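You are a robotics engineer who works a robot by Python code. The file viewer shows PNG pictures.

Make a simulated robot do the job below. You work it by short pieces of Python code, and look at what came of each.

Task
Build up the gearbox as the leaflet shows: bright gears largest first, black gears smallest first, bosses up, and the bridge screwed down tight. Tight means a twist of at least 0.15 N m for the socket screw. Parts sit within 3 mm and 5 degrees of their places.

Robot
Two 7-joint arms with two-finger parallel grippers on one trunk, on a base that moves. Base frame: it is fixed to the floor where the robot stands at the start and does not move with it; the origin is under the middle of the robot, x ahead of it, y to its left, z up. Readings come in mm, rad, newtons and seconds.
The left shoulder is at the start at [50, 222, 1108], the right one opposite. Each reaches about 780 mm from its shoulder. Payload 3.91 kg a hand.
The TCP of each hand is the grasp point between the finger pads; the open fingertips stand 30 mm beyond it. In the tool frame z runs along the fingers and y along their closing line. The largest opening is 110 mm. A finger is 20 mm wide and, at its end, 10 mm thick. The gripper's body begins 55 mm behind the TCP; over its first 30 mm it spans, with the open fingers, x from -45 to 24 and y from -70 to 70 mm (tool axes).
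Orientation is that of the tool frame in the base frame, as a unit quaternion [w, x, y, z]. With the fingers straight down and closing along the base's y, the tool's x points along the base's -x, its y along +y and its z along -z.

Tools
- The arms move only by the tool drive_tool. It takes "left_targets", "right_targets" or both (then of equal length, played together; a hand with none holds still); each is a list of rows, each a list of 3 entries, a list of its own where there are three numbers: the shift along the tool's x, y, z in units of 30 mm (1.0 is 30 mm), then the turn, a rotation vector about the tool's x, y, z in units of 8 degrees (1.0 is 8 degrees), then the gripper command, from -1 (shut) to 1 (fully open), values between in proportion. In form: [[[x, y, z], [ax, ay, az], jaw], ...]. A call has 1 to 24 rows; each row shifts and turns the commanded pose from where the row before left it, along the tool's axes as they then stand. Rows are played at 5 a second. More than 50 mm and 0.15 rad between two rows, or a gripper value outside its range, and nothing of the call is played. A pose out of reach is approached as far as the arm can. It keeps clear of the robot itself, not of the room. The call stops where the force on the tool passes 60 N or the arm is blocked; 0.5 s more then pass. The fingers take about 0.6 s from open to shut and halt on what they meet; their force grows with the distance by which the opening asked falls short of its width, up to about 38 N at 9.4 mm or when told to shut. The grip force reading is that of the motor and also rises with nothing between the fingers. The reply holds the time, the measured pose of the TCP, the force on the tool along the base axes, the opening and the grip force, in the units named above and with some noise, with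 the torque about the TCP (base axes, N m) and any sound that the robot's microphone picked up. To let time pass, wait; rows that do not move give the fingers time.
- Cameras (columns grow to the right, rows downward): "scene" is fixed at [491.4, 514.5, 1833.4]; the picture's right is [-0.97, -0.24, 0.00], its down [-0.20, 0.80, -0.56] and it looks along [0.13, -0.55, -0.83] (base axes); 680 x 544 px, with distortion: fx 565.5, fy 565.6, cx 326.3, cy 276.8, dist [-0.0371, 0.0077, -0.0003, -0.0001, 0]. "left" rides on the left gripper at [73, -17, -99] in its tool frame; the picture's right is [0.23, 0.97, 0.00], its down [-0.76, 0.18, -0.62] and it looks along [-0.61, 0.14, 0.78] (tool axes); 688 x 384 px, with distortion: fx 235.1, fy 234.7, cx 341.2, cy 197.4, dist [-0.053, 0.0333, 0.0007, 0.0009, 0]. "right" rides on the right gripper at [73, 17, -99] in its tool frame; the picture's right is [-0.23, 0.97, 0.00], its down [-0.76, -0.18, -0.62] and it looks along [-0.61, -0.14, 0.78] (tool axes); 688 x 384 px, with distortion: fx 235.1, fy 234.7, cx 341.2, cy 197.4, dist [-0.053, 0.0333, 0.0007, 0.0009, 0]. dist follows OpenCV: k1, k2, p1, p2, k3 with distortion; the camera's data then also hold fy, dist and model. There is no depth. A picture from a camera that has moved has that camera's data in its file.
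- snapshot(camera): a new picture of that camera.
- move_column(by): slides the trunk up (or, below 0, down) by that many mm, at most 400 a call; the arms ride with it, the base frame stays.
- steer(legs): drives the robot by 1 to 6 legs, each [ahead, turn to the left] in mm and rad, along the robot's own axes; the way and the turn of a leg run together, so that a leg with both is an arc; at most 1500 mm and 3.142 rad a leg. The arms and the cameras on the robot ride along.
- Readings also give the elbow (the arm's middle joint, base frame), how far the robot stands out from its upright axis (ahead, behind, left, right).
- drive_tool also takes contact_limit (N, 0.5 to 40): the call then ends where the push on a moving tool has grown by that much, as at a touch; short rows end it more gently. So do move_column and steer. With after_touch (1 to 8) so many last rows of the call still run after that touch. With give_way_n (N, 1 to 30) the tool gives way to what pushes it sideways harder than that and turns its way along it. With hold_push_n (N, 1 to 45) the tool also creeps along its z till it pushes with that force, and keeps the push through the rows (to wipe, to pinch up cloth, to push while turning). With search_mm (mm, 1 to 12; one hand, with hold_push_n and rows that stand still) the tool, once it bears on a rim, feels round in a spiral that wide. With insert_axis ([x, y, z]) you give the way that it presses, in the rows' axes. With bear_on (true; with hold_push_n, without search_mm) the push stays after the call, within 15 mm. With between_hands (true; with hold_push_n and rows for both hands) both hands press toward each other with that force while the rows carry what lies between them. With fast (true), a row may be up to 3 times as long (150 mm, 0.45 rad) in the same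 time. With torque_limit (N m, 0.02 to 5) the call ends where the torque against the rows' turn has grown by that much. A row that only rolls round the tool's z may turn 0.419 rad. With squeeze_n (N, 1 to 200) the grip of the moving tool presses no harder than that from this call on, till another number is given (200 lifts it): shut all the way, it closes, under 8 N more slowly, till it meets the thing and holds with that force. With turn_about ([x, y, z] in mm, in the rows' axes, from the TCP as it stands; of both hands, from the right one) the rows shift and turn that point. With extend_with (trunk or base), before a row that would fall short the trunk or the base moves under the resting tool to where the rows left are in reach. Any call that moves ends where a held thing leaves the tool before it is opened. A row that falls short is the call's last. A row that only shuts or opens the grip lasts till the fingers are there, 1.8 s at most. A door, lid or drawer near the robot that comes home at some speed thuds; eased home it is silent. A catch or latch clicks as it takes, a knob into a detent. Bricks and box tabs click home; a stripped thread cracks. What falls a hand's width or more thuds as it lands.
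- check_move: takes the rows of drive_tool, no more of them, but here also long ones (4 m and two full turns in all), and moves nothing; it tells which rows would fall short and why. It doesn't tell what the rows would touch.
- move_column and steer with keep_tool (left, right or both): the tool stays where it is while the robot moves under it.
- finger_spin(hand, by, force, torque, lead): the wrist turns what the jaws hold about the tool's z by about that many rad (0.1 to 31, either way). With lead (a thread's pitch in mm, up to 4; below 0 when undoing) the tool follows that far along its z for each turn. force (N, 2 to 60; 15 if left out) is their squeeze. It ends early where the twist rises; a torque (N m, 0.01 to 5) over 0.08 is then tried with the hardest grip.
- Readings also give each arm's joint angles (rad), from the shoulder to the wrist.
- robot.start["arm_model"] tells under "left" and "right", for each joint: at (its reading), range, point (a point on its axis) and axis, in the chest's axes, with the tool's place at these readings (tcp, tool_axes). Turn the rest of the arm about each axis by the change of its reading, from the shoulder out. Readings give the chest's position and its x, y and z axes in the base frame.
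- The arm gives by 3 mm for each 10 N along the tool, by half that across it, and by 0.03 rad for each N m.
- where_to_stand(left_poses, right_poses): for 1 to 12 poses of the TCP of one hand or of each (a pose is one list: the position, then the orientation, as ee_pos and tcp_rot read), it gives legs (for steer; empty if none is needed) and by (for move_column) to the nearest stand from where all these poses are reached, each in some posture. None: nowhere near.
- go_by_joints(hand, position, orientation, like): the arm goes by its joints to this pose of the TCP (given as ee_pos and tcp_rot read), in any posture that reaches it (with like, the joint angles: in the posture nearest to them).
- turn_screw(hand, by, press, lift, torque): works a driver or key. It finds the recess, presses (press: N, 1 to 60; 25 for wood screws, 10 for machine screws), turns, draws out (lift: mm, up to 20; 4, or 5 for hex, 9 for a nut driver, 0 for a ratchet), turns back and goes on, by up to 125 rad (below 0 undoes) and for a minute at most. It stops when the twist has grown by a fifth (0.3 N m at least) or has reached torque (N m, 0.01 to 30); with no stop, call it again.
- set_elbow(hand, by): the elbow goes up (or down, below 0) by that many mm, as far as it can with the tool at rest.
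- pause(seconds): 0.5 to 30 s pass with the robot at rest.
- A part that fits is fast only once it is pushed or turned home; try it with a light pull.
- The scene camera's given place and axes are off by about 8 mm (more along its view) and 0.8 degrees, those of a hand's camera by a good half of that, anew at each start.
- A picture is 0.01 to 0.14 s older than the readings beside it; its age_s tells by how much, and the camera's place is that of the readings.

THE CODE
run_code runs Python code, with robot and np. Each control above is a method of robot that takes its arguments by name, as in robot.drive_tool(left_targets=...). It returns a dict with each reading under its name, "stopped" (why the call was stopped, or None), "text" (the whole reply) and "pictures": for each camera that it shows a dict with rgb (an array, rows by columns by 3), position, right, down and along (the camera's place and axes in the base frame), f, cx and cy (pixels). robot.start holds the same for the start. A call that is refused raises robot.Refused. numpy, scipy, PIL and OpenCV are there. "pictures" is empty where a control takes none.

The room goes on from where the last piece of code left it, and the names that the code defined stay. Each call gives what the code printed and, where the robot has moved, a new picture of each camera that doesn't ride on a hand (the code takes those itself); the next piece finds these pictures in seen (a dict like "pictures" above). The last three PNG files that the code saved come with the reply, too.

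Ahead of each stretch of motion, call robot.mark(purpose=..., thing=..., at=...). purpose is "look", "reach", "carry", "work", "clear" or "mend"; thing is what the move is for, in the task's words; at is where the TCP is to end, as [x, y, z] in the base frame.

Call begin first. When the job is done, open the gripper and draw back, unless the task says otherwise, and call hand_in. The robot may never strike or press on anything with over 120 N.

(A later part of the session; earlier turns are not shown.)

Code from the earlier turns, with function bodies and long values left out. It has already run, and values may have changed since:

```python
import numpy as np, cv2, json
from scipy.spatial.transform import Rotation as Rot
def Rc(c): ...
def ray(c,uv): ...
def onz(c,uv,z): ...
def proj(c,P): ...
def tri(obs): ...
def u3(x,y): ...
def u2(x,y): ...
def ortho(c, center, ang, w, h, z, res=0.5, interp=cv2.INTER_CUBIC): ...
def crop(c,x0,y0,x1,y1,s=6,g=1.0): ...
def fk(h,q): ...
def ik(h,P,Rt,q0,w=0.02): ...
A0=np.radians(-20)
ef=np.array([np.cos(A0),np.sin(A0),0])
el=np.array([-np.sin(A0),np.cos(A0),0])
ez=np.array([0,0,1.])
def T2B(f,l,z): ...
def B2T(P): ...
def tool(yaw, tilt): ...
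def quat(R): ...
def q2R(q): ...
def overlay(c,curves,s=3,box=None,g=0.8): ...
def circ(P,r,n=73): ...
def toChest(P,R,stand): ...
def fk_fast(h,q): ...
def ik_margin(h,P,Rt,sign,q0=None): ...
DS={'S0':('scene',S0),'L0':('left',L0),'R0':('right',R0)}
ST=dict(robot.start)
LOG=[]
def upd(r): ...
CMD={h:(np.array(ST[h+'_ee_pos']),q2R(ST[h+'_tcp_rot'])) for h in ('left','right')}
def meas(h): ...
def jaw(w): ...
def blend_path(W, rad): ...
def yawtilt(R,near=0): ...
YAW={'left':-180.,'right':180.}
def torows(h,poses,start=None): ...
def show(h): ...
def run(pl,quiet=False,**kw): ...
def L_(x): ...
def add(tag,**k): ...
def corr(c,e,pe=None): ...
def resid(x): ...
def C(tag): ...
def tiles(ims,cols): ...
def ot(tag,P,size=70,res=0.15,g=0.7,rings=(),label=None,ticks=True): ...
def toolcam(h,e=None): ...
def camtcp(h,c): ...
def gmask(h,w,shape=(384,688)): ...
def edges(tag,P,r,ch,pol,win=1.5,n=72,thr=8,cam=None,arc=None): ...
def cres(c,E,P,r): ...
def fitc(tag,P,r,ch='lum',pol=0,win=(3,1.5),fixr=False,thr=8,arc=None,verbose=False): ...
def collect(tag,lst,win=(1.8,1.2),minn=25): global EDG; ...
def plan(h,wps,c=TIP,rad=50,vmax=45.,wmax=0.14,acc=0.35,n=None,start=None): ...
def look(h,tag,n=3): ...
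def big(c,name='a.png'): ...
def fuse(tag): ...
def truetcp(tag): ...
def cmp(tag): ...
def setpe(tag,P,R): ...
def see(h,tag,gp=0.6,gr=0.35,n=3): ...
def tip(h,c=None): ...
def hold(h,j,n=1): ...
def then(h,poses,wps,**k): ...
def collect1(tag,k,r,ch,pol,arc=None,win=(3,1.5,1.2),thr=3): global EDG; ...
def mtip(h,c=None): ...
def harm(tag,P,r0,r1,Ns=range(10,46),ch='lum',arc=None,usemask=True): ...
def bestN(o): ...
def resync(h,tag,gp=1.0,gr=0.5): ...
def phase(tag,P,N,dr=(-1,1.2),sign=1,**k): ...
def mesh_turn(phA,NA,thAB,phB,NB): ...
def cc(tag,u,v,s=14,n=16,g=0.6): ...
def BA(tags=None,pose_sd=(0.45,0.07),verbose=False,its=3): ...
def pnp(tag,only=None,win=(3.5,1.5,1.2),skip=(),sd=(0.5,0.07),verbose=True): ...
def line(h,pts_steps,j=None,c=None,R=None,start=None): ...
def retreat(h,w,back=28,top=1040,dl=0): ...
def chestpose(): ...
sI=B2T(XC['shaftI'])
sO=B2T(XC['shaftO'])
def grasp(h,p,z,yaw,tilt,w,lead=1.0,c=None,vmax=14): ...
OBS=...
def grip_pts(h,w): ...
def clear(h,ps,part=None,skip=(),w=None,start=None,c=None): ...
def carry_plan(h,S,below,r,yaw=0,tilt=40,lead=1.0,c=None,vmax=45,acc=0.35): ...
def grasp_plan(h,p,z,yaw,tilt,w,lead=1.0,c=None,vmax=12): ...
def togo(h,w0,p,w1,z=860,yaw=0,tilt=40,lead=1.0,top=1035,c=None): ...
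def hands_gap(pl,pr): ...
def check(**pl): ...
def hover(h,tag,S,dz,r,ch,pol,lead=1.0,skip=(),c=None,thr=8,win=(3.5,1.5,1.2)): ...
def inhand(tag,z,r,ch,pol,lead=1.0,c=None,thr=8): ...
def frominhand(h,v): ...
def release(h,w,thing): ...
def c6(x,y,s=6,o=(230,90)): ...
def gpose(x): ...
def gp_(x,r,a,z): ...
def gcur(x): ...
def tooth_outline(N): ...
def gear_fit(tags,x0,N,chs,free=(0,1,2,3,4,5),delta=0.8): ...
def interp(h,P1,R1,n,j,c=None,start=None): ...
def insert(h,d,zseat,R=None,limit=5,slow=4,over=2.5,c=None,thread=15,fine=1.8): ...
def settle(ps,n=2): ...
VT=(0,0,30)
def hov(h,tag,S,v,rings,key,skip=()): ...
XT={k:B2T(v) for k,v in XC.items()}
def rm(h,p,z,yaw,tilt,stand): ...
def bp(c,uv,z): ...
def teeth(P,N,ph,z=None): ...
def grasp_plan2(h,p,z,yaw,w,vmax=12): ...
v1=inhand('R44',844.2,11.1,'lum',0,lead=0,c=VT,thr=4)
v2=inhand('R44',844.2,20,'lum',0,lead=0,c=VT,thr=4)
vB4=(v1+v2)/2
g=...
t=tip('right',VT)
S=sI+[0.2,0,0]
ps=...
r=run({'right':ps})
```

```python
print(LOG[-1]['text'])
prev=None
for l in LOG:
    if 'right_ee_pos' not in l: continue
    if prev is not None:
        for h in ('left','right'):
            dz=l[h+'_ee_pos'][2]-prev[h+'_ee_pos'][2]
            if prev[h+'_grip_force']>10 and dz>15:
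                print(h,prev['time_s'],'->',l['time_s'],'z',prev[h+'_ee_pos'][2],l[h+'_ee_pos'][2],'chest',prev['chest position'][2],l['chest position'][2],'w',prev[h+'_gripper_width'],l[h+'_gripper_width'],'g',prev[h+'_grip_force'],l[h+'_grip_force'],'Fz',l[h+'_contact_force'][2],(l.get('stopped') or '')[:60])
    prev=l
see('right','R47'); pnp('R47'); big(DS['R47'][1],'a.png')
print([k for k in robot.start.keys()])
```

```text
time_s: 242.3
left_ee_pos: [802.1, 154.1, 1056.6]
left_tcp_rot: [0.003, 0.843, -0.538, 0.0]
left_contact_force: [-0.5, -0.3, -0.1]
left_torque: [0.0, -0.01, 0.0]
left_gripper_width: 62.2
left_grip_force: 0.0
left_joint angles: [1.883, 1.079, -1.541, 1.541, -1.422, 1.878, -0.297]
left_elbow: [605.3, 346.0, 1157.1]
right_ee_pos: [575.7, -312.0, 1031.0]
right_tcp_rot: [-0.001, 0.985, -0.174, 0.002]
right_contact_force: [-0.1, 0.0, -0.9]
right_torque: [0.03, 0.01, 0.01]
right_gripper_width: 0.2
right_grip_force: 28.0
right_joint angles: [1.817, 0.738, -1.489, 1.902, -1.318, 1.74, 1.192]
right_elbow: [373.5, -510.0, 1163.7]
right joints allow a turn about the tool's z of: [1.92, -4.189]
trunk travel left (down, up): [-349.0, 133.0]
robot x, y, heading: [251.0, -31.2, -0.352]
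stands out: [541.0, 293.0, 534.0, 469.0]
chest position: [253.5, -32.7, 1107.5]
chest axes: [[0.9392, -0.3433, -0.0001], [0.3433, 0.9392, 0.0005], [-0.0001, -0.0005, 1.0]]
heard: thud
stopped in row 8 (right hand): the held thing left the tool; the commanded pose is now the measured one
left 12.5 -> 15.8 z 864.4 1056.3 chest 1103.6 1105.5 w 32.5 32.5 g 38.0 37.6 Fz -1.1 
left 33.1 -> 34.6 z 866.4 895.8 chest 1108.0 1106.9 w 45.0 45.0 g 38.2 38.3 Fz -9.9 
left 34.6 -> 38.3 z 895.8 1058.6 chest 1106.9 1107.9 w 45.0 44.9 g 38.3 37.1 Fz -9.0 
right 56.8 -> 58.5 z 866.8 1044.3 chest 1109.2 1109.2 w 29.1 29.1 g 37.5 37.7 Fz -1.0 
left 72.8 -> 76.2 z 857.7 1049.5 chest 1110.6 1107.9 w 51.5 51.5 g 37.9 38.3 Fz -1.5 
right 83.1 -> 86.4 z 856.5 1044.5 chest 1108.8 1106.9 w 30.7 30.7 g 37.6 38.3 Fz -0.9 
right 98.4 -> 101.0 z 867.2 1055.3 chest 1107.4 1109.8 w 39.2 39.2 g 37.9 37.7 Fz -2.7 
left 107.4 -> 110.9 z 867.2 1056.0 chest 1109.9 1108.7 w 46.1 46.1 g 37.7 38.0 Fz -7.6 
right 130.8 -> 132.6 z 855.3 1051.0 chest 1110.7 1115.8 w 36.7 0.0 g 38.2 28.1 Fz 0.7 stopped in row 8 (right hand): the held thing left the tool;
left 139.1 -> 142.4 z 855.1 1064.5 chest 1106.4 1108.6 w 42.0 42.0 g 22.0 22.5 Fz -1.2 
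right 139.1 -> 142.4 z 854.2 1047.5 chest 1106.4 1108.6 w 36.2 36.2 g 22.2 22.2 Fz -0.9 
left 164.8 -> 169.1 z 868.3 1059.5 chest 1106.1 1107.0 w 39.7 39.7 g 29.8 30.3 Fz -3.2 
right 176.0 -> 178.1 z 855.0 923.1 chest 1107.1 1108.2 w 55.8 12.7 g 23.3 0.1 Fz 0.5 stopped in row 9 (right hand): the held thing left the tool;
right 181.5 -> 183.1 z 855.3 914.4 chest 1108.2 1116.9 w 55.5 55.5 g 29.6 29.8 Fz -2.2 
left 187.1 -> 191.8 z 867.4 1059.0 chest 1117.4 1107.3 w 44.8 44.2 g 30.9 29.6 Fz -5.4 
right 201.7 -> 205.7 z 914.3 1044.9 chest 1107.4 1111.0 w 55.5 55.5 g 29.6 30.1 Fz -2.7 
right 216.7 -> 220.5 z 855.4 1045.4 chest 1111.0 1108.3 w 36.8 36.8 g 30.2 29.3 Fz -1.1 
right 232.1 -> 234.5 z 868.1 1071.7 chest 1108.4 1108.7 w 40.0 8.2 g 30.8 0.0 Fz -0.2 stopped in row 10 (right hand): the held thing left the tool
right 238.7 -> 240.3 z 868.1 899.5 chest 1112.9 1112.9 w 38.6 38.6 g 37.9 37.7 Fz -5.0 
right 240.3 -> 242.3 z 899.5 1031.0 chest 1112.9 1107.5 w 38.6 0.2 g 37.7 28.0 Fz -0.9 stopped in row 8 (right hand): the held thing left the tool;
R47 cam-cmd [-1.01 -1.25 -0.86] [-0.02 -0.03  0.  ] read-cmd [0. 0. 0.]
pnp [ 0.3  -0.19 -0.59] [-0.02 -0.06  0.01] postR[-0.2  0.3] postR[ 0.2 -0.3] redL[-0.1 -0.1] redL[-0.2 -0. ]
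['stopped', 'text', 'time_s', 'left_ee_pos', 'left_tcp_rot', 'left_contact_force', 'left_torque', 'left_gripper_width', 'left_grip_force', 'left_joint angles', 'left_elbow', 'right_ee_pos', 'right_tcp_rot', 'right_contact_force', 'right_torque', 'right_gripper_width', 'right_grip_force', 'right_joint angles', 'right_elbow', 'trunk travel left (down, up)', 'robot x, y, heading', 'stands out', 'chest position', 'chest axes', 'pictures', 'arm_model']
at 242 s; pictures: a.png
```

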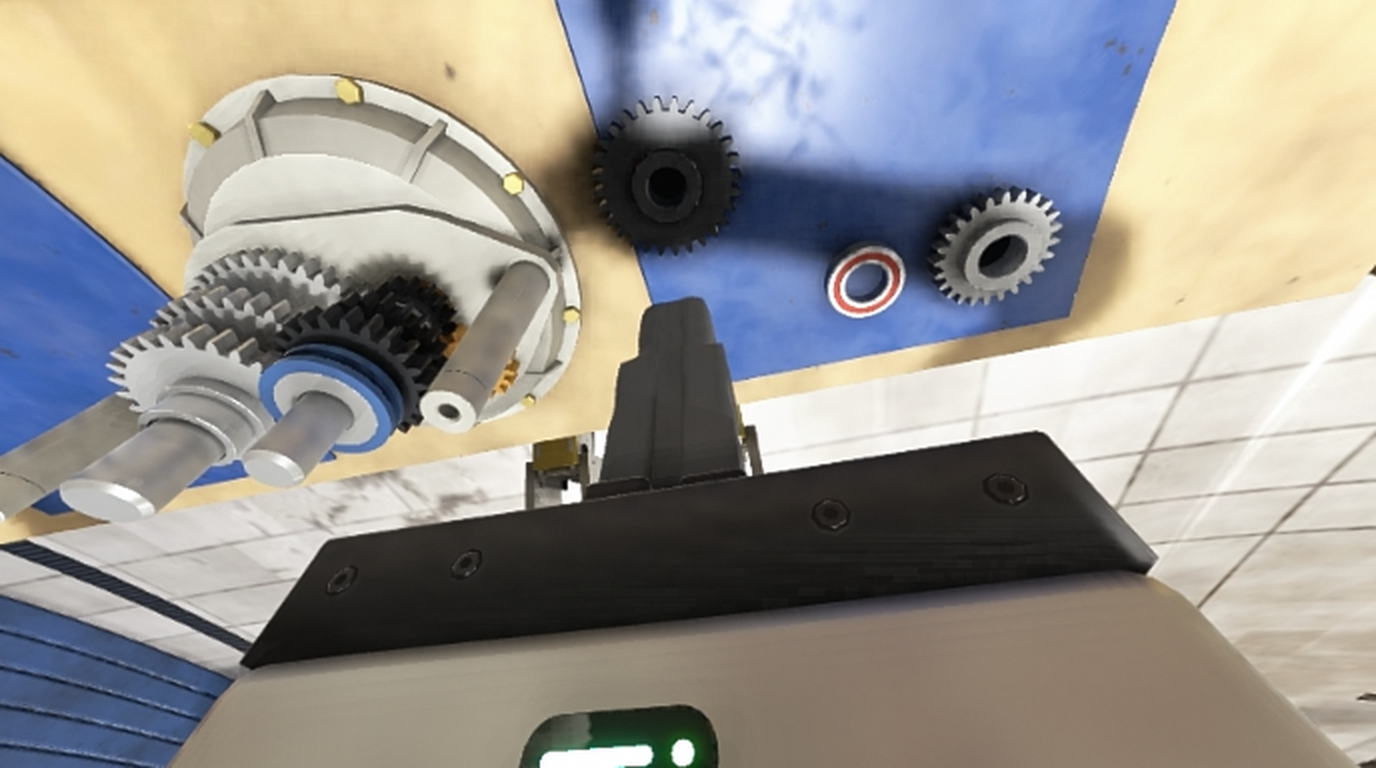

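```python
c=C('R47'); p0=bp(c,(667/2,186/2),844.2)
f=fitc('R47',T2B(*p0),11.1,'lum',0,win=(3,1.5,1.2),thr=4); pB4=B2T(f[0]); print(pB4,f[1:])
def chest(stand):
    f,l,zc,th=stand; Rb=np.stack([ef,el,ez],1)@Rot.from_rotvec([0,0,np.radians(th)]).as_matrix(); return T2B(f,l,zc),Rb
def reach(h,p,z,yaw,stand,q0=None):
    R=tool(yaw,0); P=T2B(p[0],p[1],z)-R@np.array(VT,float); o,Rb=chest(stand)
    q0=np.array(ST[h+'_joint angles']) if q0 is None else q0
    q,e,m=ik_margin(h,Rb.T@(P-o),Rb.T@R,1,q0)
    pts=np.array([B2T(o+Rb@x) for x in fk(h,q)[2]])
    return q,e,m,pts
def linkclear(pts):
    S=np.concatenate([np.linspace(pts[a],pts[b],25) for a,b in ((1,3),(3,5))]); best=1e9
    for n in ('postL','postR','shaftO','shaftI'):
        f,l,r,z=OBS[n]; dr=np.maximum(np.hypot(S[:,0]-f,S[:,1]-l)-r,0); dz=np.maximum(S[:,2]-z,0); best=min(best,np.hypot(dr,dz).min())
    return best
print(B2T(np.array(ST['chest position'])))
its=[('B4',pB4,838,-30),('W4',XT['W4'],838,-30),('redL',XT['redL'],826,-30),('redS',XT['redS'],826,-30),('scr1',XT['scr1'],848,-30),('scr2',XT['scr2'],848,-30),('bridge',(847,116),840,-90),('sI',sI,1030,-20),('sI',sI,983,-20),('sO',sO,1030,-20),('sO',sO,983,-20),('br',(625,114),1000,-90),('postR',(627,2.3),1015,-30),('postL',(624,239),1015,-30)]
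for n,p,z,y in its:
    o=[]
    for st in [(249,56,1108,0),(249,56,1108,-15),(249,56,1108,-25),(249,56,1108,-35),(255,-120,1108,0)]:
        q,e,m,pts=reach('left',p,z,y,st); o.append('%.2f/%.2f%s c%d'%(m,q[3],'' if e<0.5 else '!%d'%e,linkclear(pts)))
    print(n,z,o)
```

```text
[652.82 -89.25 844.2 ] (np.float64(11.288284792145856), 72, np.float64(0.10809957169543119))
[ 249.4    55.97 1107.5 ]
B4 838 ['0.17/1.16 c63', '0.51/1.48 c82', '0.68/1.67 c88', '0.66/1.85 c90', '0.67/1.78 c84']
W4 838 ['0.00/1.22!103 c67', '0.00/1.00!42 c74', '0.00/0.82!1 c93', '0.27/1.10 c97', '0.12/1.42 c87']
redL 826 ['0.00/1.23!42 c66', '0.10/1.18 c61', '0.32/1.38 c75', '0.53/1.57 c99', '0.39/1.76 c85']
redS 826 ['0.00/0.69!54 c54', '0.02/0.36 c73', '0.43/0.90 c83', '0.66/1.20 c100', '0.38/1.08 c79']
scr1 848 ['0.00/0.43!88 c69', '0.07/0.14!40 c79', '0.10/0.14!12 c81', '0.57/0.70 c98', '0.06/0.14!13 c97']
scr2 848 ['0.00/0.33!62 c72', '0.10/0.14!18 c77', '0.51/0.58 c94', '0.58/1.00 c99', '0.17/0.21 c93']
bridge 840 ['0.39/0.57 c96', '0.62/1.14 c125', '0.64/1.38 c138', '0.57/1.57 c125', '0.59/0.90 c89']
sI 1030 ['0.54/1.73 c242', '0.51/1.97 c242', '0.39/2.12 c223', '0.25/2.26 c192', '0.44/1.99 c242']
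sI 983 ['0.57/1.80 c195', '0.47/2.04 c195', '0.32/2.20 c195', '0.17/2.34 c181', '0.45/2.06 c195']
sO 1030 ['0.52/1.88 c242', '0.40/2.11 c242', '0.26/2.25 c227', '0.13/2.37 c184', '0.35/1.98 c239']
sO 983 ['0.54/1.95 c195', '0.33/2.19 c195', '0.18/2.33 c194', '0.06/2.45 c178', '0.42/2.05 c195']
br 1000 ['0.50/1.86 c213', '0.41/2.10 c212', '0.26/2.25 c212', '0.13/2.38 c183', '0.41/2.05 c210']
postR 1015 ['0.48/1.55 c231', '0.51/1.81 c226', '0.52/1.97 c211', '0.39/2.12 c192', '0.52/1.96 c231']
postL 1015 ['0.46/2.00 c238', '0.30/2.21 c238', '0.09/2.33 c222', '0.09/2.42 c225', '0.25/1.92 c236']
at 242 s; pictures: none, as the robot has not moved
```

```python
look('scene','S8',2)
tiles([crop(DS['S6'][1],340,260,680,544,3,.7),crop(DS['S8'][1],340,260,680,544,3,.7)],2).save('a.png')
look('left','L50'); fuse('L50'); big(DS['L50'][1],'b.png')
```

```text
L50 cam-cmd [ 1.7   0.2  -4.23] [-0.16  0.08 -0.2 ] read-cmd [ 1.02 -0.86 -3.4 ]
at 242 s; pictures: b.png
```

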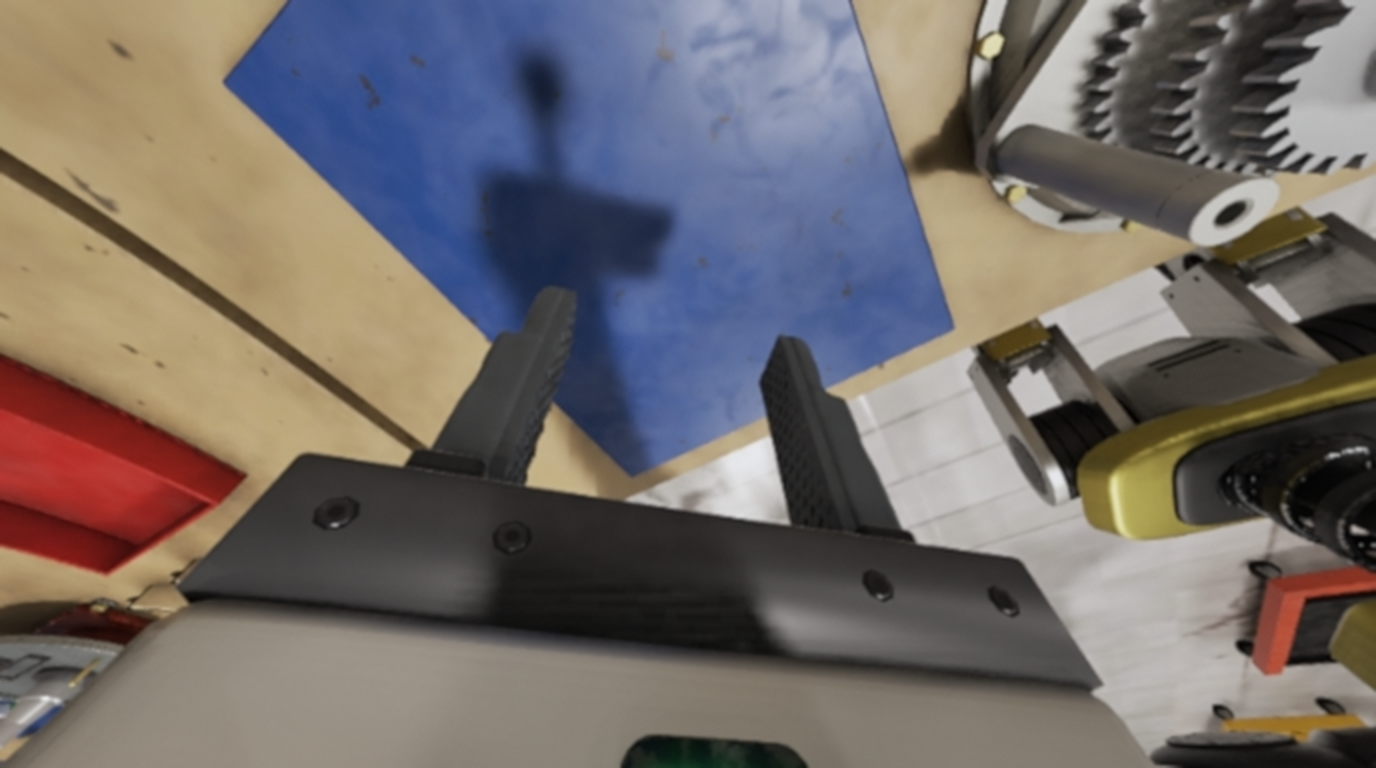

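```python
crop(DS['S8'][1],340,260,680,544,4,.7).save('a.png')
cL=C('L50'); cS=C('S8')
for uv in [(1085/2,465/2),(1120/2,535/2),(1376/2,365/2),(975/2,352/2),(1050/2,500/2),(1040/2,325/2),(1130/2,350/2)]:
    print(uv,[np.round(bp(cL,uv,z)) for z in (500,600,700,750,800)])
```

```text
(542.5, 232.5) [array([-272.,   30.,  500.]), array([-113.,   83.,  600.]), array([ 45., 136., 700.]), array([124., 162., 750.]), array([203., 189., 800.])]
(560.0, 267.5) [array([-591.,  -25.,  500.]), array([-384.,   37.,  600.]), array([-177.,   98.,  700.]), array([-74., 128., 750.]), array([ 30., 159., 800.])]
(688.0, 182.5) [array([-229., -369.,  500.]), array([ -77., -255.,  600.]), array([  75., -142.,  700.]), array([151., -85., 750.]), array([227., -28., 800.])]
(487.5, 176.0) [array([144., 174., 500.]), array([239., 205., 600.]), array([334., 236., 700.]), array([381., 251., 750.]), array([429., 267., 800.])]
(525.0, 250.0) [array([-358.,  104.,  500.]), array([-186.,  146.,  600.]), array([-15., 187., 700.]), array([ 71., 208., 750.]), array([157., 229., 800.])]
(520.0, 162.5) [array([142.,  72., 500.]), array([238., 118., 600.]), array([333., 165., 700.]), array([380., 188., 750.]), array([428., 211., 800.])]
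(565.0, 175.0) [array([  8., -53., 500.]), array([124.,  13., 600.]), array([239.,  78., 700.]), array([297., 111., 750.]), array([355., 144., 800.])]
at 242 s; pictures: a.png
```

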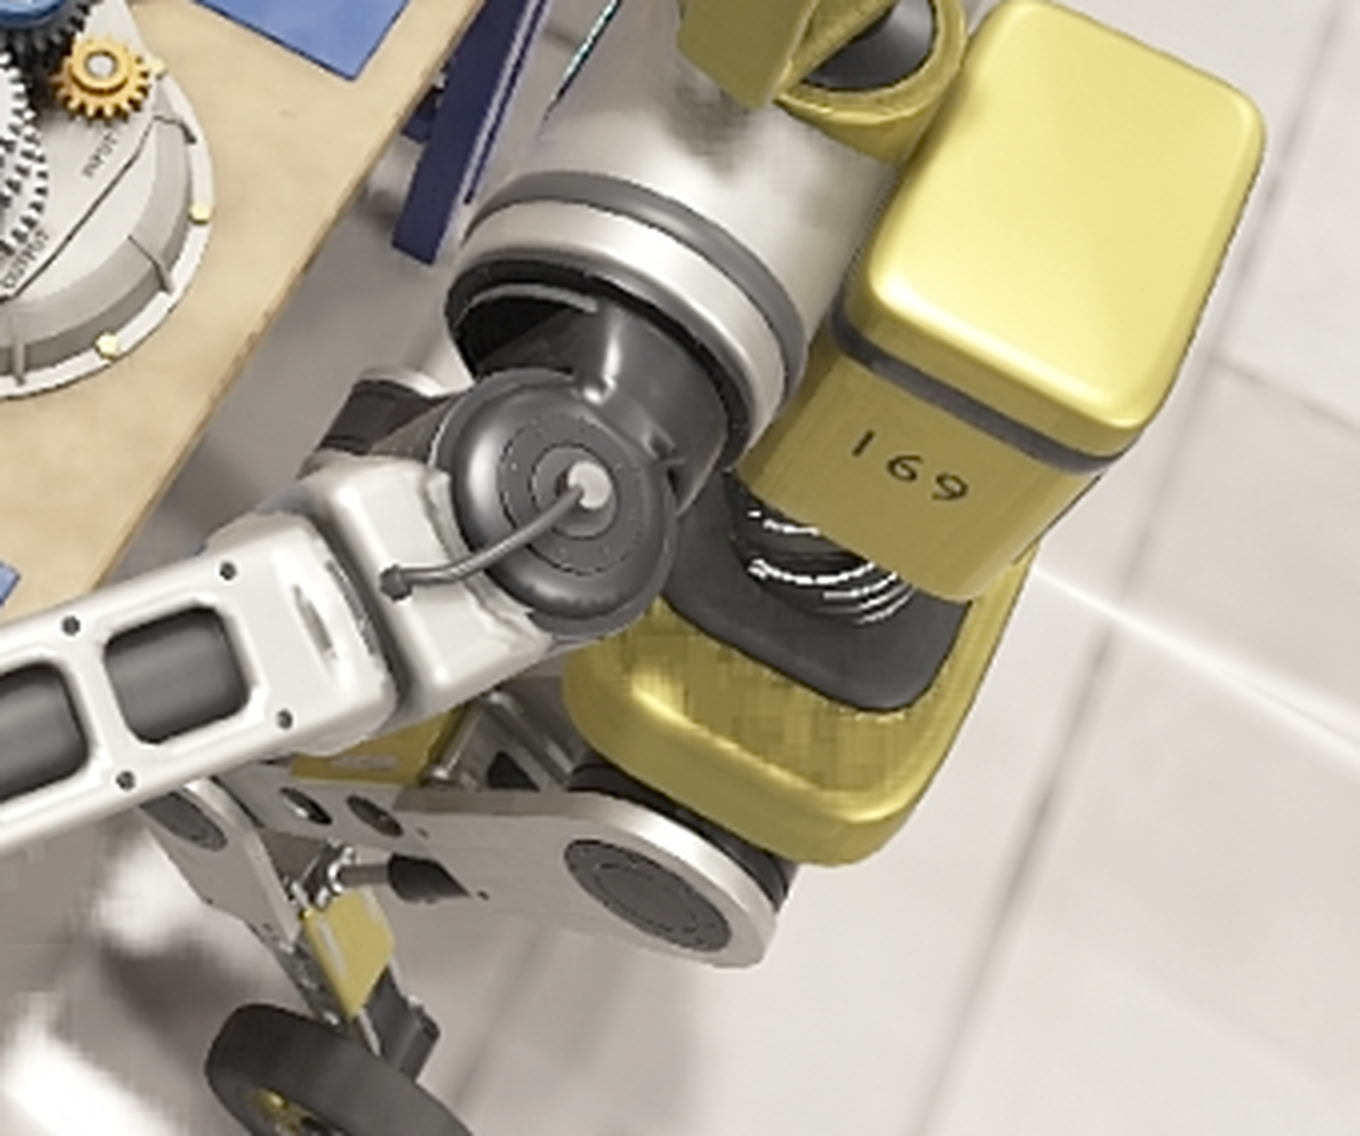

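```python
robot.mark(purpose='mend',thing='largest black gear',at=L_(T2B(pB4[0],pB4[1],868)))
r=upd(robot.steer(legs=[[0,float(np.radians(-30))]])); print(r['text'])
for h in ('left','right'): CMD[h]=meas(h); YAW[h]=yawtilt(CMD[h][1],YAW[h]-30)[0]
print(tip('left',VT),tip('right',VT),YAW,B2T(np.array(ST['chest position'])),np.degrees(ST['robot x, y, heading'][2]-A0))
```

```text
time_s: 244.5
left_ee_pos: [822.9, -145.5, 1057.5]
left_tcp_rot: [-0.002, -0.674, 0.738, 0.001]
left_contact_force: [-0.2, 0.4, 0.2]
left_torque: [0.01, -0.01, 0.02]
left_gripper_width: 62.2
left_grip_force: 0.0
left_joint angles: [1.883, 1.079, -1.539, 1.541, -1.422, 1.88, -0.297]
left_elbow: [742.6, 117.9, 1155.4]
right_ee_pos: [392.8, -435.5, 1029.7]
right_tcp_rot: [0.0, 0.906, -0.424, 0.002]
right_contact_force: [-0.6, -0.2, -0.1]
right_torque: [-0.02, 0.01, -0.02]
right_gripper_width: 0.2
right_grip_force: 28.0
right_joint angles: [1.817, 0.74, -1.489, 1.904, -1.318, 1.74, 1.194]
right_elbow: [116.8, -503.1, 1164.6]
trunk travel left (down, up): [-349.0, 133.0]
robot x, y, heading: [252.5, -31.6, -0.872]
stands out: [541.0, 293.0, 535.0, 469.0]
chest position: [253.5, -32.3, 1107.4]
chest axes: [[0.6402, -0.7682, -0.0001], [0.7682, 0.6402, 0.0001], [-0.0001, -0.0001, 1.0]]
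[ 822.93  144.64 1027.5 ] [ 518.18 -274.9   999.7 ] {'left': np.float64(-75.1905913222638), 'right': np.float64(-30.158182131499643)} [ 249.26   56.35 1107.4 ] -29.96191973540779
at 244 s; pictures: scene
```

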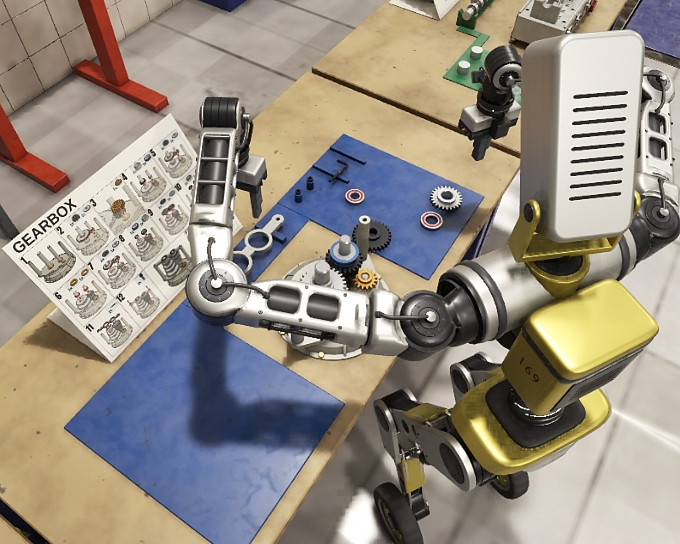

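```python
see('left','L51'); pnp('L51'); big(DS['L51'][1],'a.png')
STAND=(249.3,56.3,1107.5,-30)
def realclear(h='left'):
    o=np.array(ST['chest position']); Rb=np.array(ST['chest axes']).T
    if abs(Rb[1,0]-np.sin(ST['robot x, y, heading'][2]))>0.1: Rb=Rb.T
    pts=np.array([B2T(o+Rb@x) for x in fk(h,np.array(ST[h+'_joint angles']))[2]])
    print('elbow',np.round(pts[3]),np.round(B2T(np.array(ST[h+'_elbow']))),'wrist',np.round(pts[5]),'link axis to posts',round(linkclear(pts)))
realclear()
psL=plan('left',[[720,-60,1030,-35,0,jaw(58)],[pB4[0],pB4[1],965,-10,0,jaw(58)],[pB4[0],pB4[1],900,0,0,jaw(58)]],VT,rad=[60,35],vmax=40)
psR=plan('right',[[390,-470,1010,-45,0,jaw(40)]],VT,n=len(psL)-3)
clear('left',psL,c=VT); hands_gap(psL,psR); check(left=psL,right=psR)
```

```text
L51 cam-cmd [-0.85 -1.46 -1.24] [-0.02 -0.12 -0.1 ] read-cmd [0. 0. 0.]
pnp [-0.18 -0.73 -0.23] [-0.03 -0.01  0.04] shaftO[0. 0.] shaftI[-0.  0.]
elbow [ 661.  366. 1157.] [ 657.  365. 1155.] wrist [ 823.  145. 1247.] link axis to posts 168
left 13 rows; clearance [('postR', 26.0, 11), ('base', 54.5, 12), ('B3', 65.8, 10), ('blueR', 73.0, 10)]
hands gap (329, 10)
every row is in reach
at 244 s; pictures: scene, a.png
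```

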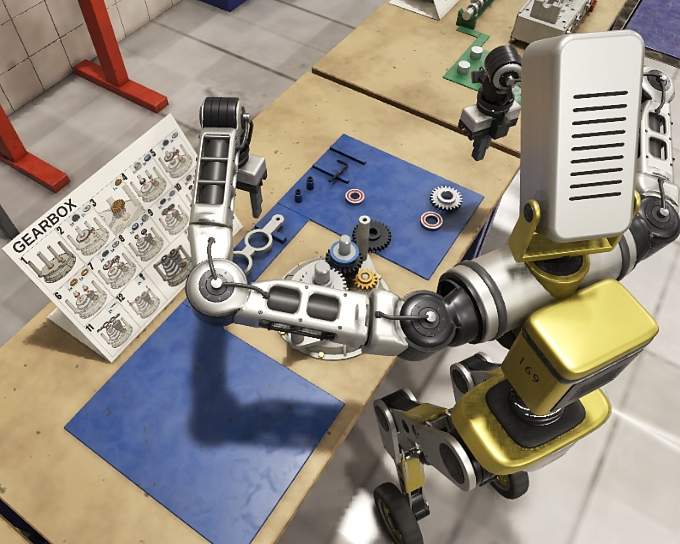

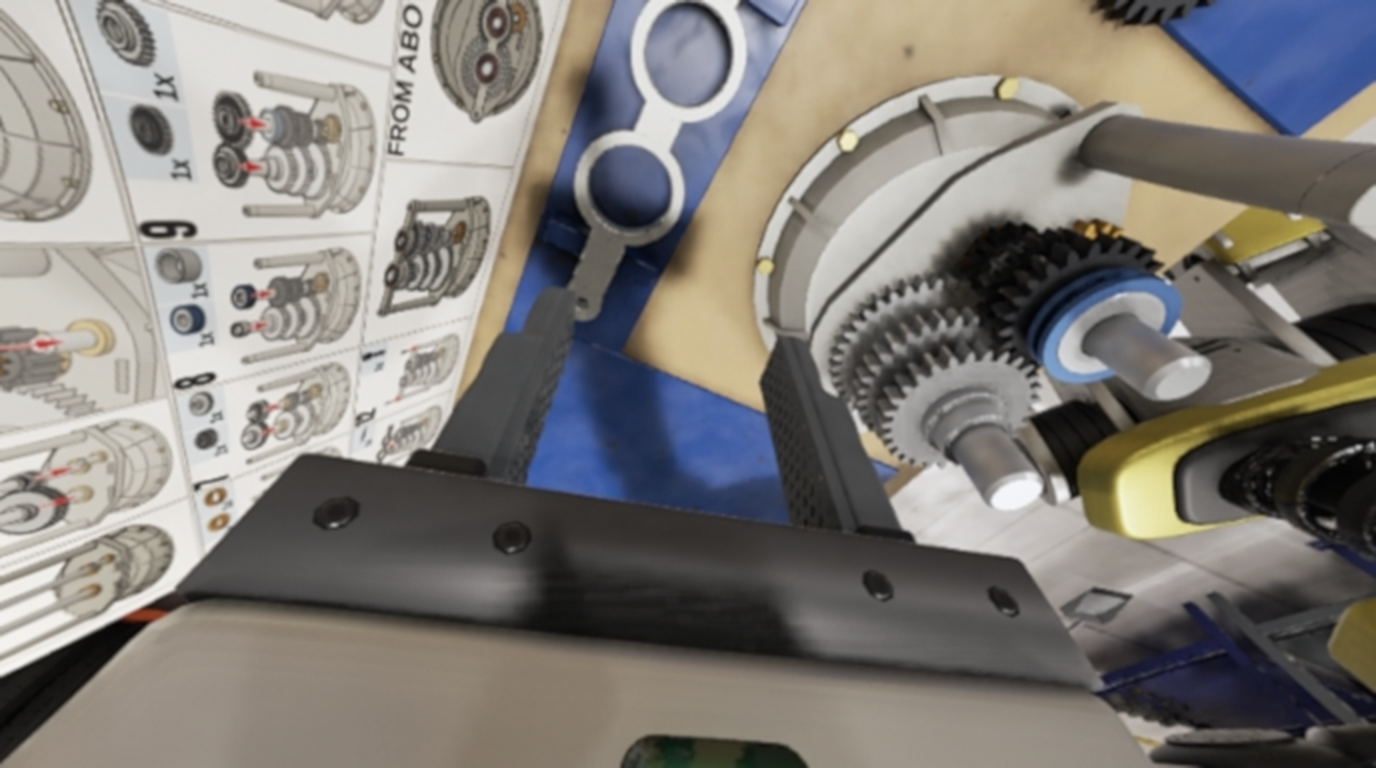

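```python
robot.mark(purpose='mend',thing='largest black gear',at=L_(T2B(pB4[0],pB4[1],868)))
r=run({'left':psL,'right':psR},squeeze_n=200)
realclear()
see('left','L52'); pnp('L52'); big(DS['L52'][1],'a.png')
f=fitc('L52',T2B(*pB4),11.1,'lum',0,win=(3,1.5,1.2),thr=4); print(f and (B2T(f[0]),f[1:]))
f2=fitc('L52',T2B(*pB4),20,'lum',0,win=(2,1.2),thr=4); print(f2 and (B2T(f2[0]),f2[1:]))
```

```text
left t 247.5 tcpT [652.9  -90.13 931.1 ] yt [-0.04 -0.02] err [ 0.08 -0.88  1.1 ] [ 0.11  0.02 -0.04] F [ 0.12  0.26 -0.3 ] w 58.4 g 0.1 q [ 1.73  0.49 -1.73  1.78 -1.45  1.47  1.8 ]
right t 247.5 tcpT [ 389.94 -470.51 1040.3 ] yt [-45.09  -0.23] err [-0.06 -0.51  0.3 ] [-0.04  0.36 -0.09] F [-0.09 -0.35  0.3 ] w 39.8 g 0.0 q [ 1.82  1.31 -1.46  1.81 -1.42  1.9   0.79]
elbow [ 697.  194. 1150.] [ 699.  194. 1149.] wrist [ 651.  -89. 1122.] link axis to posts 136
L52 cam-cmd [-0.24 -0.57  0.83] [ 0.05 -0.04 -0.17] read-cmd [ 0.08 -0.88  1.1 ]
pnp [-0.4   0.33  0.38] [ 0.06  0.04 -0.04] redS[ 0.  -0.1] redS[-0. -0.] W4[0.3 0.2]
(array([653.25, -89.27, 844.2 ]), (np.float64(11.367406848519023), 72, np.float64(0.10308142568304171)))
(array([653.34, -88.95, 844.2 ]), (np.float64(19.876390992818447), 53, np.float64(0.11369748988978677)))
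at 247 s; pictures: scene, a.png
```

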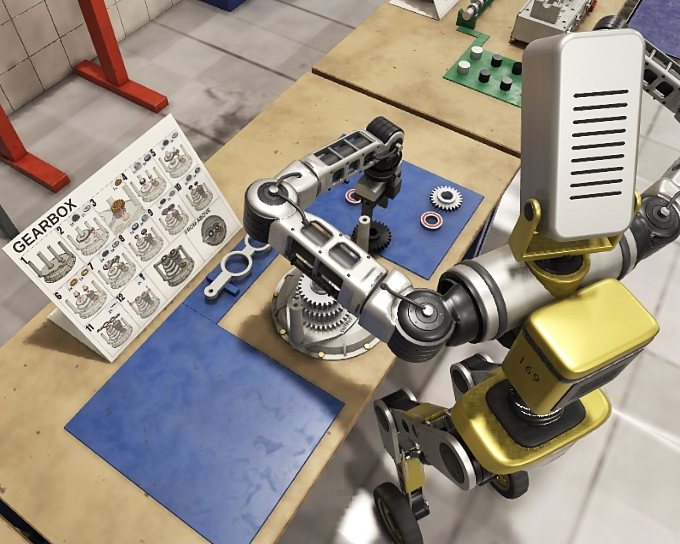

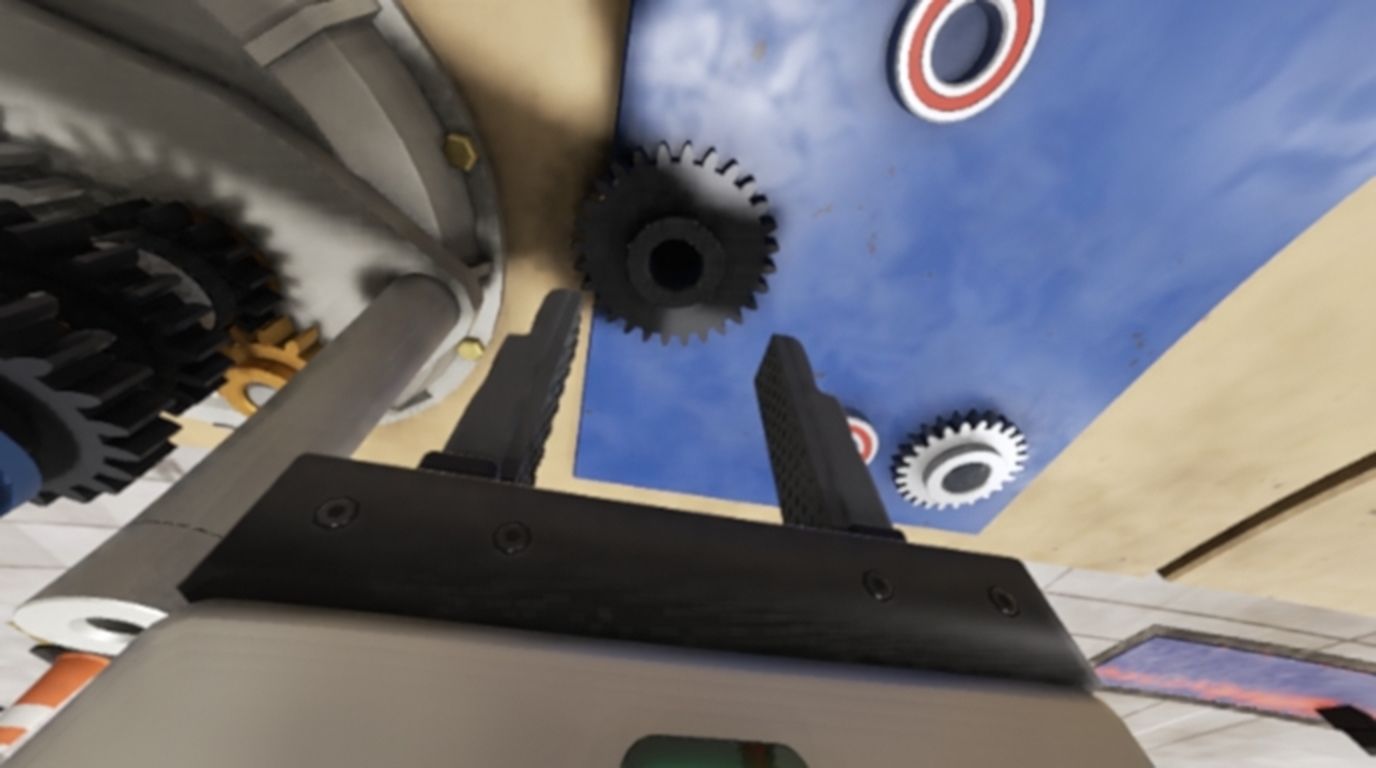

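```python
ps=plan('left',[[653.2,-89.1,837.7,0,0,jaw(58)]],VT,vmax=14)
r=run({'left':ps},contact_limit=8); realclear()
if not r['stopped']:
    r=run({'left':hold('left',-1.,2)})
see('left','L53'); pnp('L53')
v1=inhand('L53',844.2,11.1,'lum',0,lead=0,c=VT,thr=4); v2=inhand('L53',844.2,20,'lum',0,lead=0,c=VT,thr=3); vB4=(v1+v2)/2; print(vB4,tip('left',VT))
g=frominhand('left',vB4)
overlay(C('L53'),[(circ(T2B(*g),20),(255,0,0)),(circ(T2B(*g),11.1),(0,255,0))],5,(220,70,460,260),.5).save('a.png')
```

```text
left t 250.6 tcpT [652.89 -89.81 867.9 ] yt [-0.15 -0.02] err [-0.31 -0.71  0.2 ] [ 0.11  0.02 -0.15] F [ 0.45 -0.37  0.7 ] w 58.4 g 0.1 q [ 1.62  0.48 -1.8   1.76 -1.57  1.36  1.81]
elbow [ 700.  189. 1117.] [ 704.  191. 1117.] wrist [ 652.  -89. 1057.] link axis to posts 87
left t 251.5 tcpT [652.8  -89.85 868.3 ] yt [-0.15  0.27] err [-0.4  -0.75  0.6 ] [-0.19 -0.27 -0.15] F [-0.32 -1.18 -0.5 ] w 38.5 g 38.1 q [ 1.62  0.48 -1.8   1.77 -1.57  1.36  1.81]
L53 cam-cmd [ 0.13  0.29 -0.52] [-0.12 -0.13 -0.26] read-cmd [-0.4  -0.75  0.6 ]
pnp [-0.44 -0.03 -0.05] [-0.06 -0.03 -0.07] redS[-0. -0.] redS[0.1 0. ]
in hand [ 0.42 -0.12  6.58] [11.19 58.    0.13]
in hand [ 0.1  -0.38  6.58] [19.95 30.    0.16]
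[ 0.27  0.26 23.42] [652.81 -89.31 837.62]
at 252 s; pictures: scene, a.png
```

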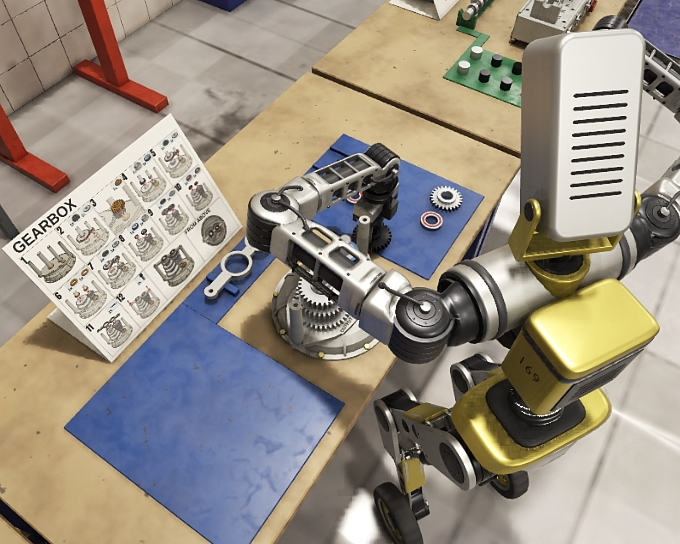

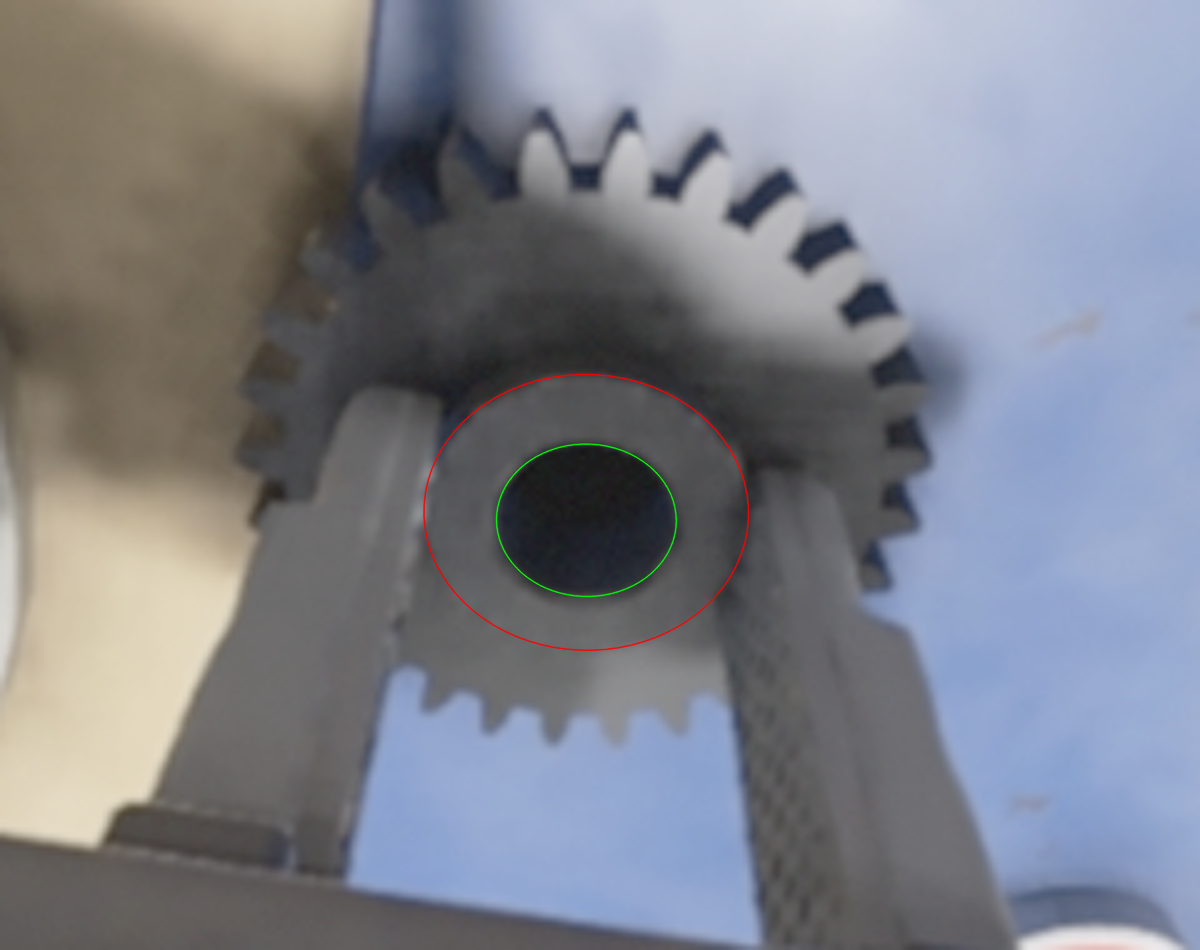

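```python
t=tip('left',VT); S=sI+[-0.2,0.2,0]
ps=settle(plan('left',[[t[0],t[1],1040,0,0,-1],[S[0],S[1],1042,0,0,-1],[S[0],S[1],1028,0,0,-1]],VT,rad=[45,13],vmax=21,acc=0.25),2)
clear('left',ps,part=(45,-13.7),w=39,c=VT)
if len(ps)<=24 and check(left=ps):
    robot.mark(purpose='carry',thing='largest black gear',at=L_(T2B(sI[0],sI[1],1012.5)))
    r=run({'left':ps})
    if not r['stopped']:
        d,G=hov('left','L54',sI,vB4,[20,11.1],'B4')
        f=fitc('L54',G,11.1,'lum',0,win=(2,1.5,1.2),thr=4); print(f and (B2T(f[0]),f[1:]))
```

```text
left 23 rows; clearance [('part-shaftI', 7.1, 20), ('part-shaftO', 19.3, 20), ('shaftI', 20.8, 20), ('part-postR', 23.1, 20)]
every row is in reach
left t 256.2 tcpT [ 625.35   76.5  1057.8 ] yt [-0.15  0.25] err [-0.54  1.07 -0.2 ] [-0.07 -0.25 -0.15] F [ 0.17  0.7  -5.  ] w 38.5 g 37.6 q [ 1.99  1.02 -1.49  2.2  -1.13  1.78  1.77]
L54 cam-cmd [-0.23  0.8  -0.27] [ 0.01 -0.05 -0.18] read-cmd [-0.54  1.07 -0.2 ]
pnp [-0.24 -0.42  0.4 ] [-0.05 -0.06 -0.11] postR[-0.1 -0.1] postL[-0.1  0. ] postR[0.2 0.2] redS[-0.  -0.2] redS[-0.2 -0.1] redL[-0. -0.] redL[-0.1  0. ] W4[-0.1 -0.1]
part [ 625.76   75.57 1034.71] move [ 0.32 -0.34]
(array([ 625.75,   75.78, 1034.71]), (np.float64(11.431448280150626), 39, np.float64(0.1586784844739318)))
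at 256 s; pictures: scene, a.png
```

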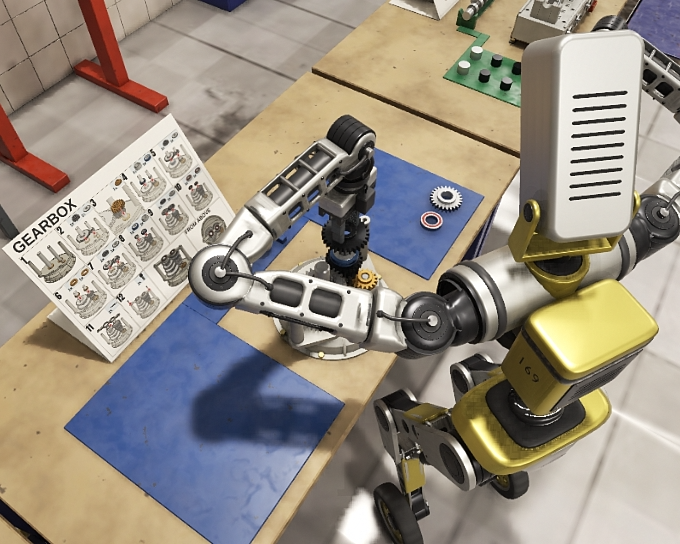

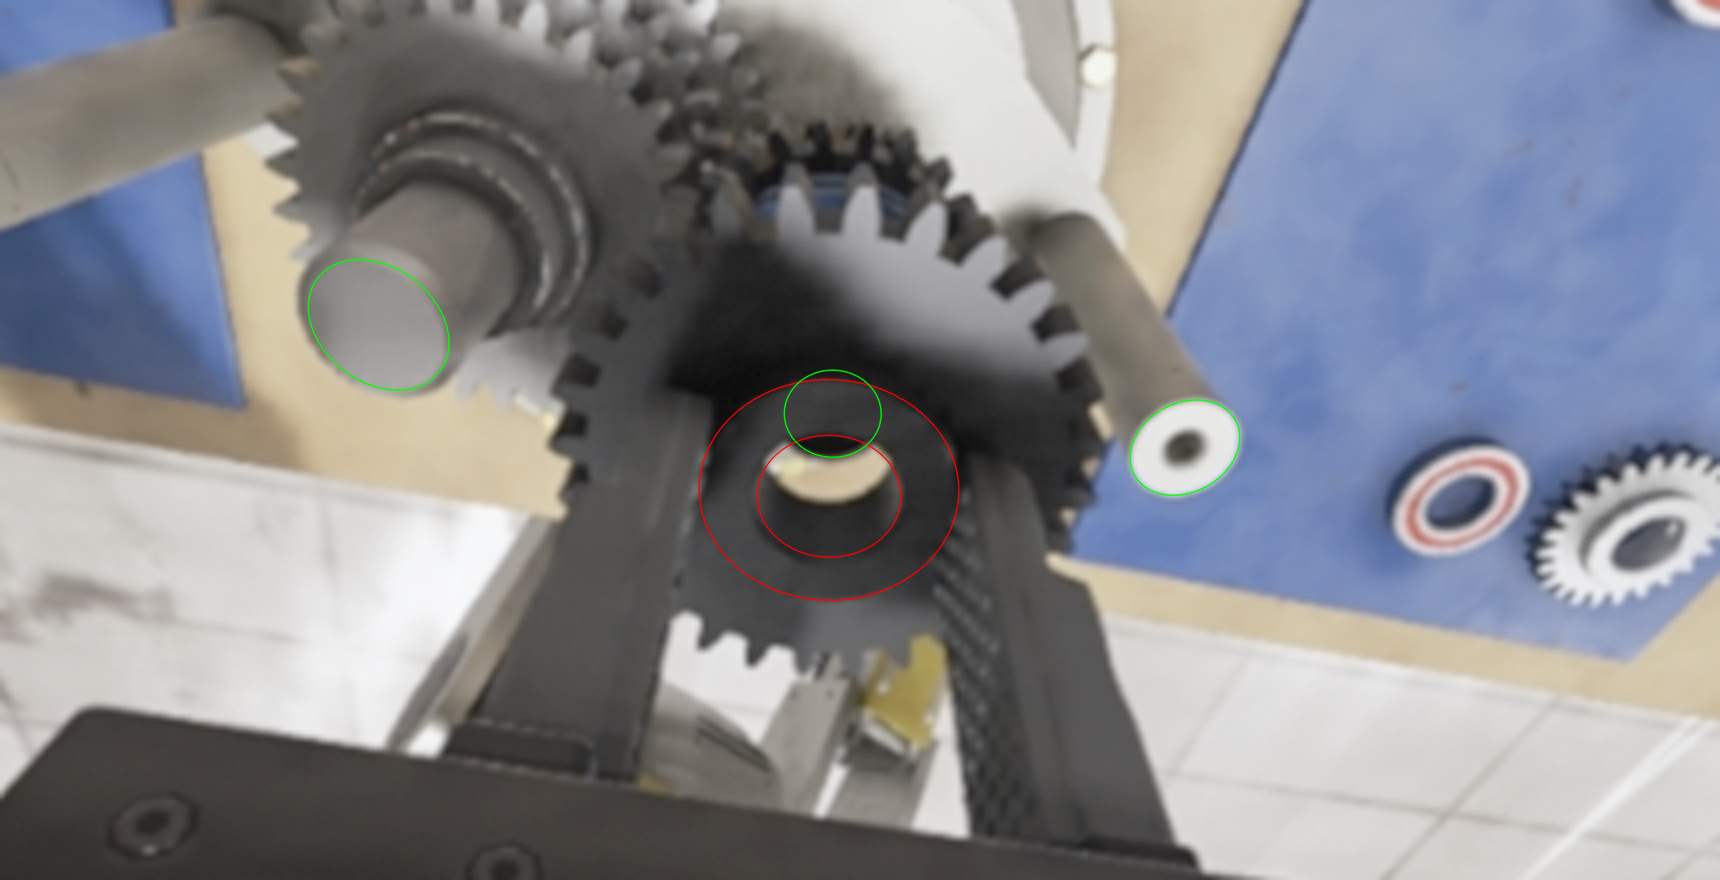

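```python
r=insert('left',[0.35,-0.4],982.5,c=VT,thread=15,limit=6)
see('left','L55',gp=0.8); pnp('L55')
g=frominhand('left',vB4); print(g,tip('left',VT))
print(phase('L55',T2B(g[0],g[1],g[2]-7.1),28,arc=(-60,15)))
overlay(C('L55'),[(circ(T2B(*g),20),(255,0,0))],4,(130,20,560,270),.7).save('a.png')
```

```text
STOPPED: stopped in row 15 (left hand): the force on the tool changed by as much as was asked; the commanded pose now lies on the row's line, as far along as the tool got
left t 260.4 tcpT [ 626.09   75.91 1013.4 ] yt [-0.15  0.15] err [0. 0. 0.] [0. 0. 0.] F [ 0.23 -0.34 -3.9 ] w 38.5 g 37.5 q [ 1.92  1.05 -1.57  2.27 -1.24  1.69  1.77]
tip [626.17  75.81 983.4 ] wanted 982.5 meanF None tq [0.0, 0.02, 0.0]
L55 cam-cmd [-0.54 -1.   -2.01] [ 0.14  0.05 -0.07] read-cmd [0. 0. 0.]
pnp [ 0.07 -0.73 -0.12] [ 0.16 -0.   -0.05] postL[0.2 0.6] postR[ 0.2 -0.2] postL[ 0.3 -0.4] postR[0.6 0.4] shaftO[-0.3  0.3] shaftI[-0.7 -0. ] redS[-0.1 -0.2] redS[-0.2 -0. ] redL[0.1 0.1] redL[0.1 0.2] W4[0. 0.]
[626.15  74.83 989.08] [625.89  75.08 982.5 ]
(np.float64(6.101979345163054), np.float64(53.16632181627267))
at 260 s; pictures: scene, a.png
```

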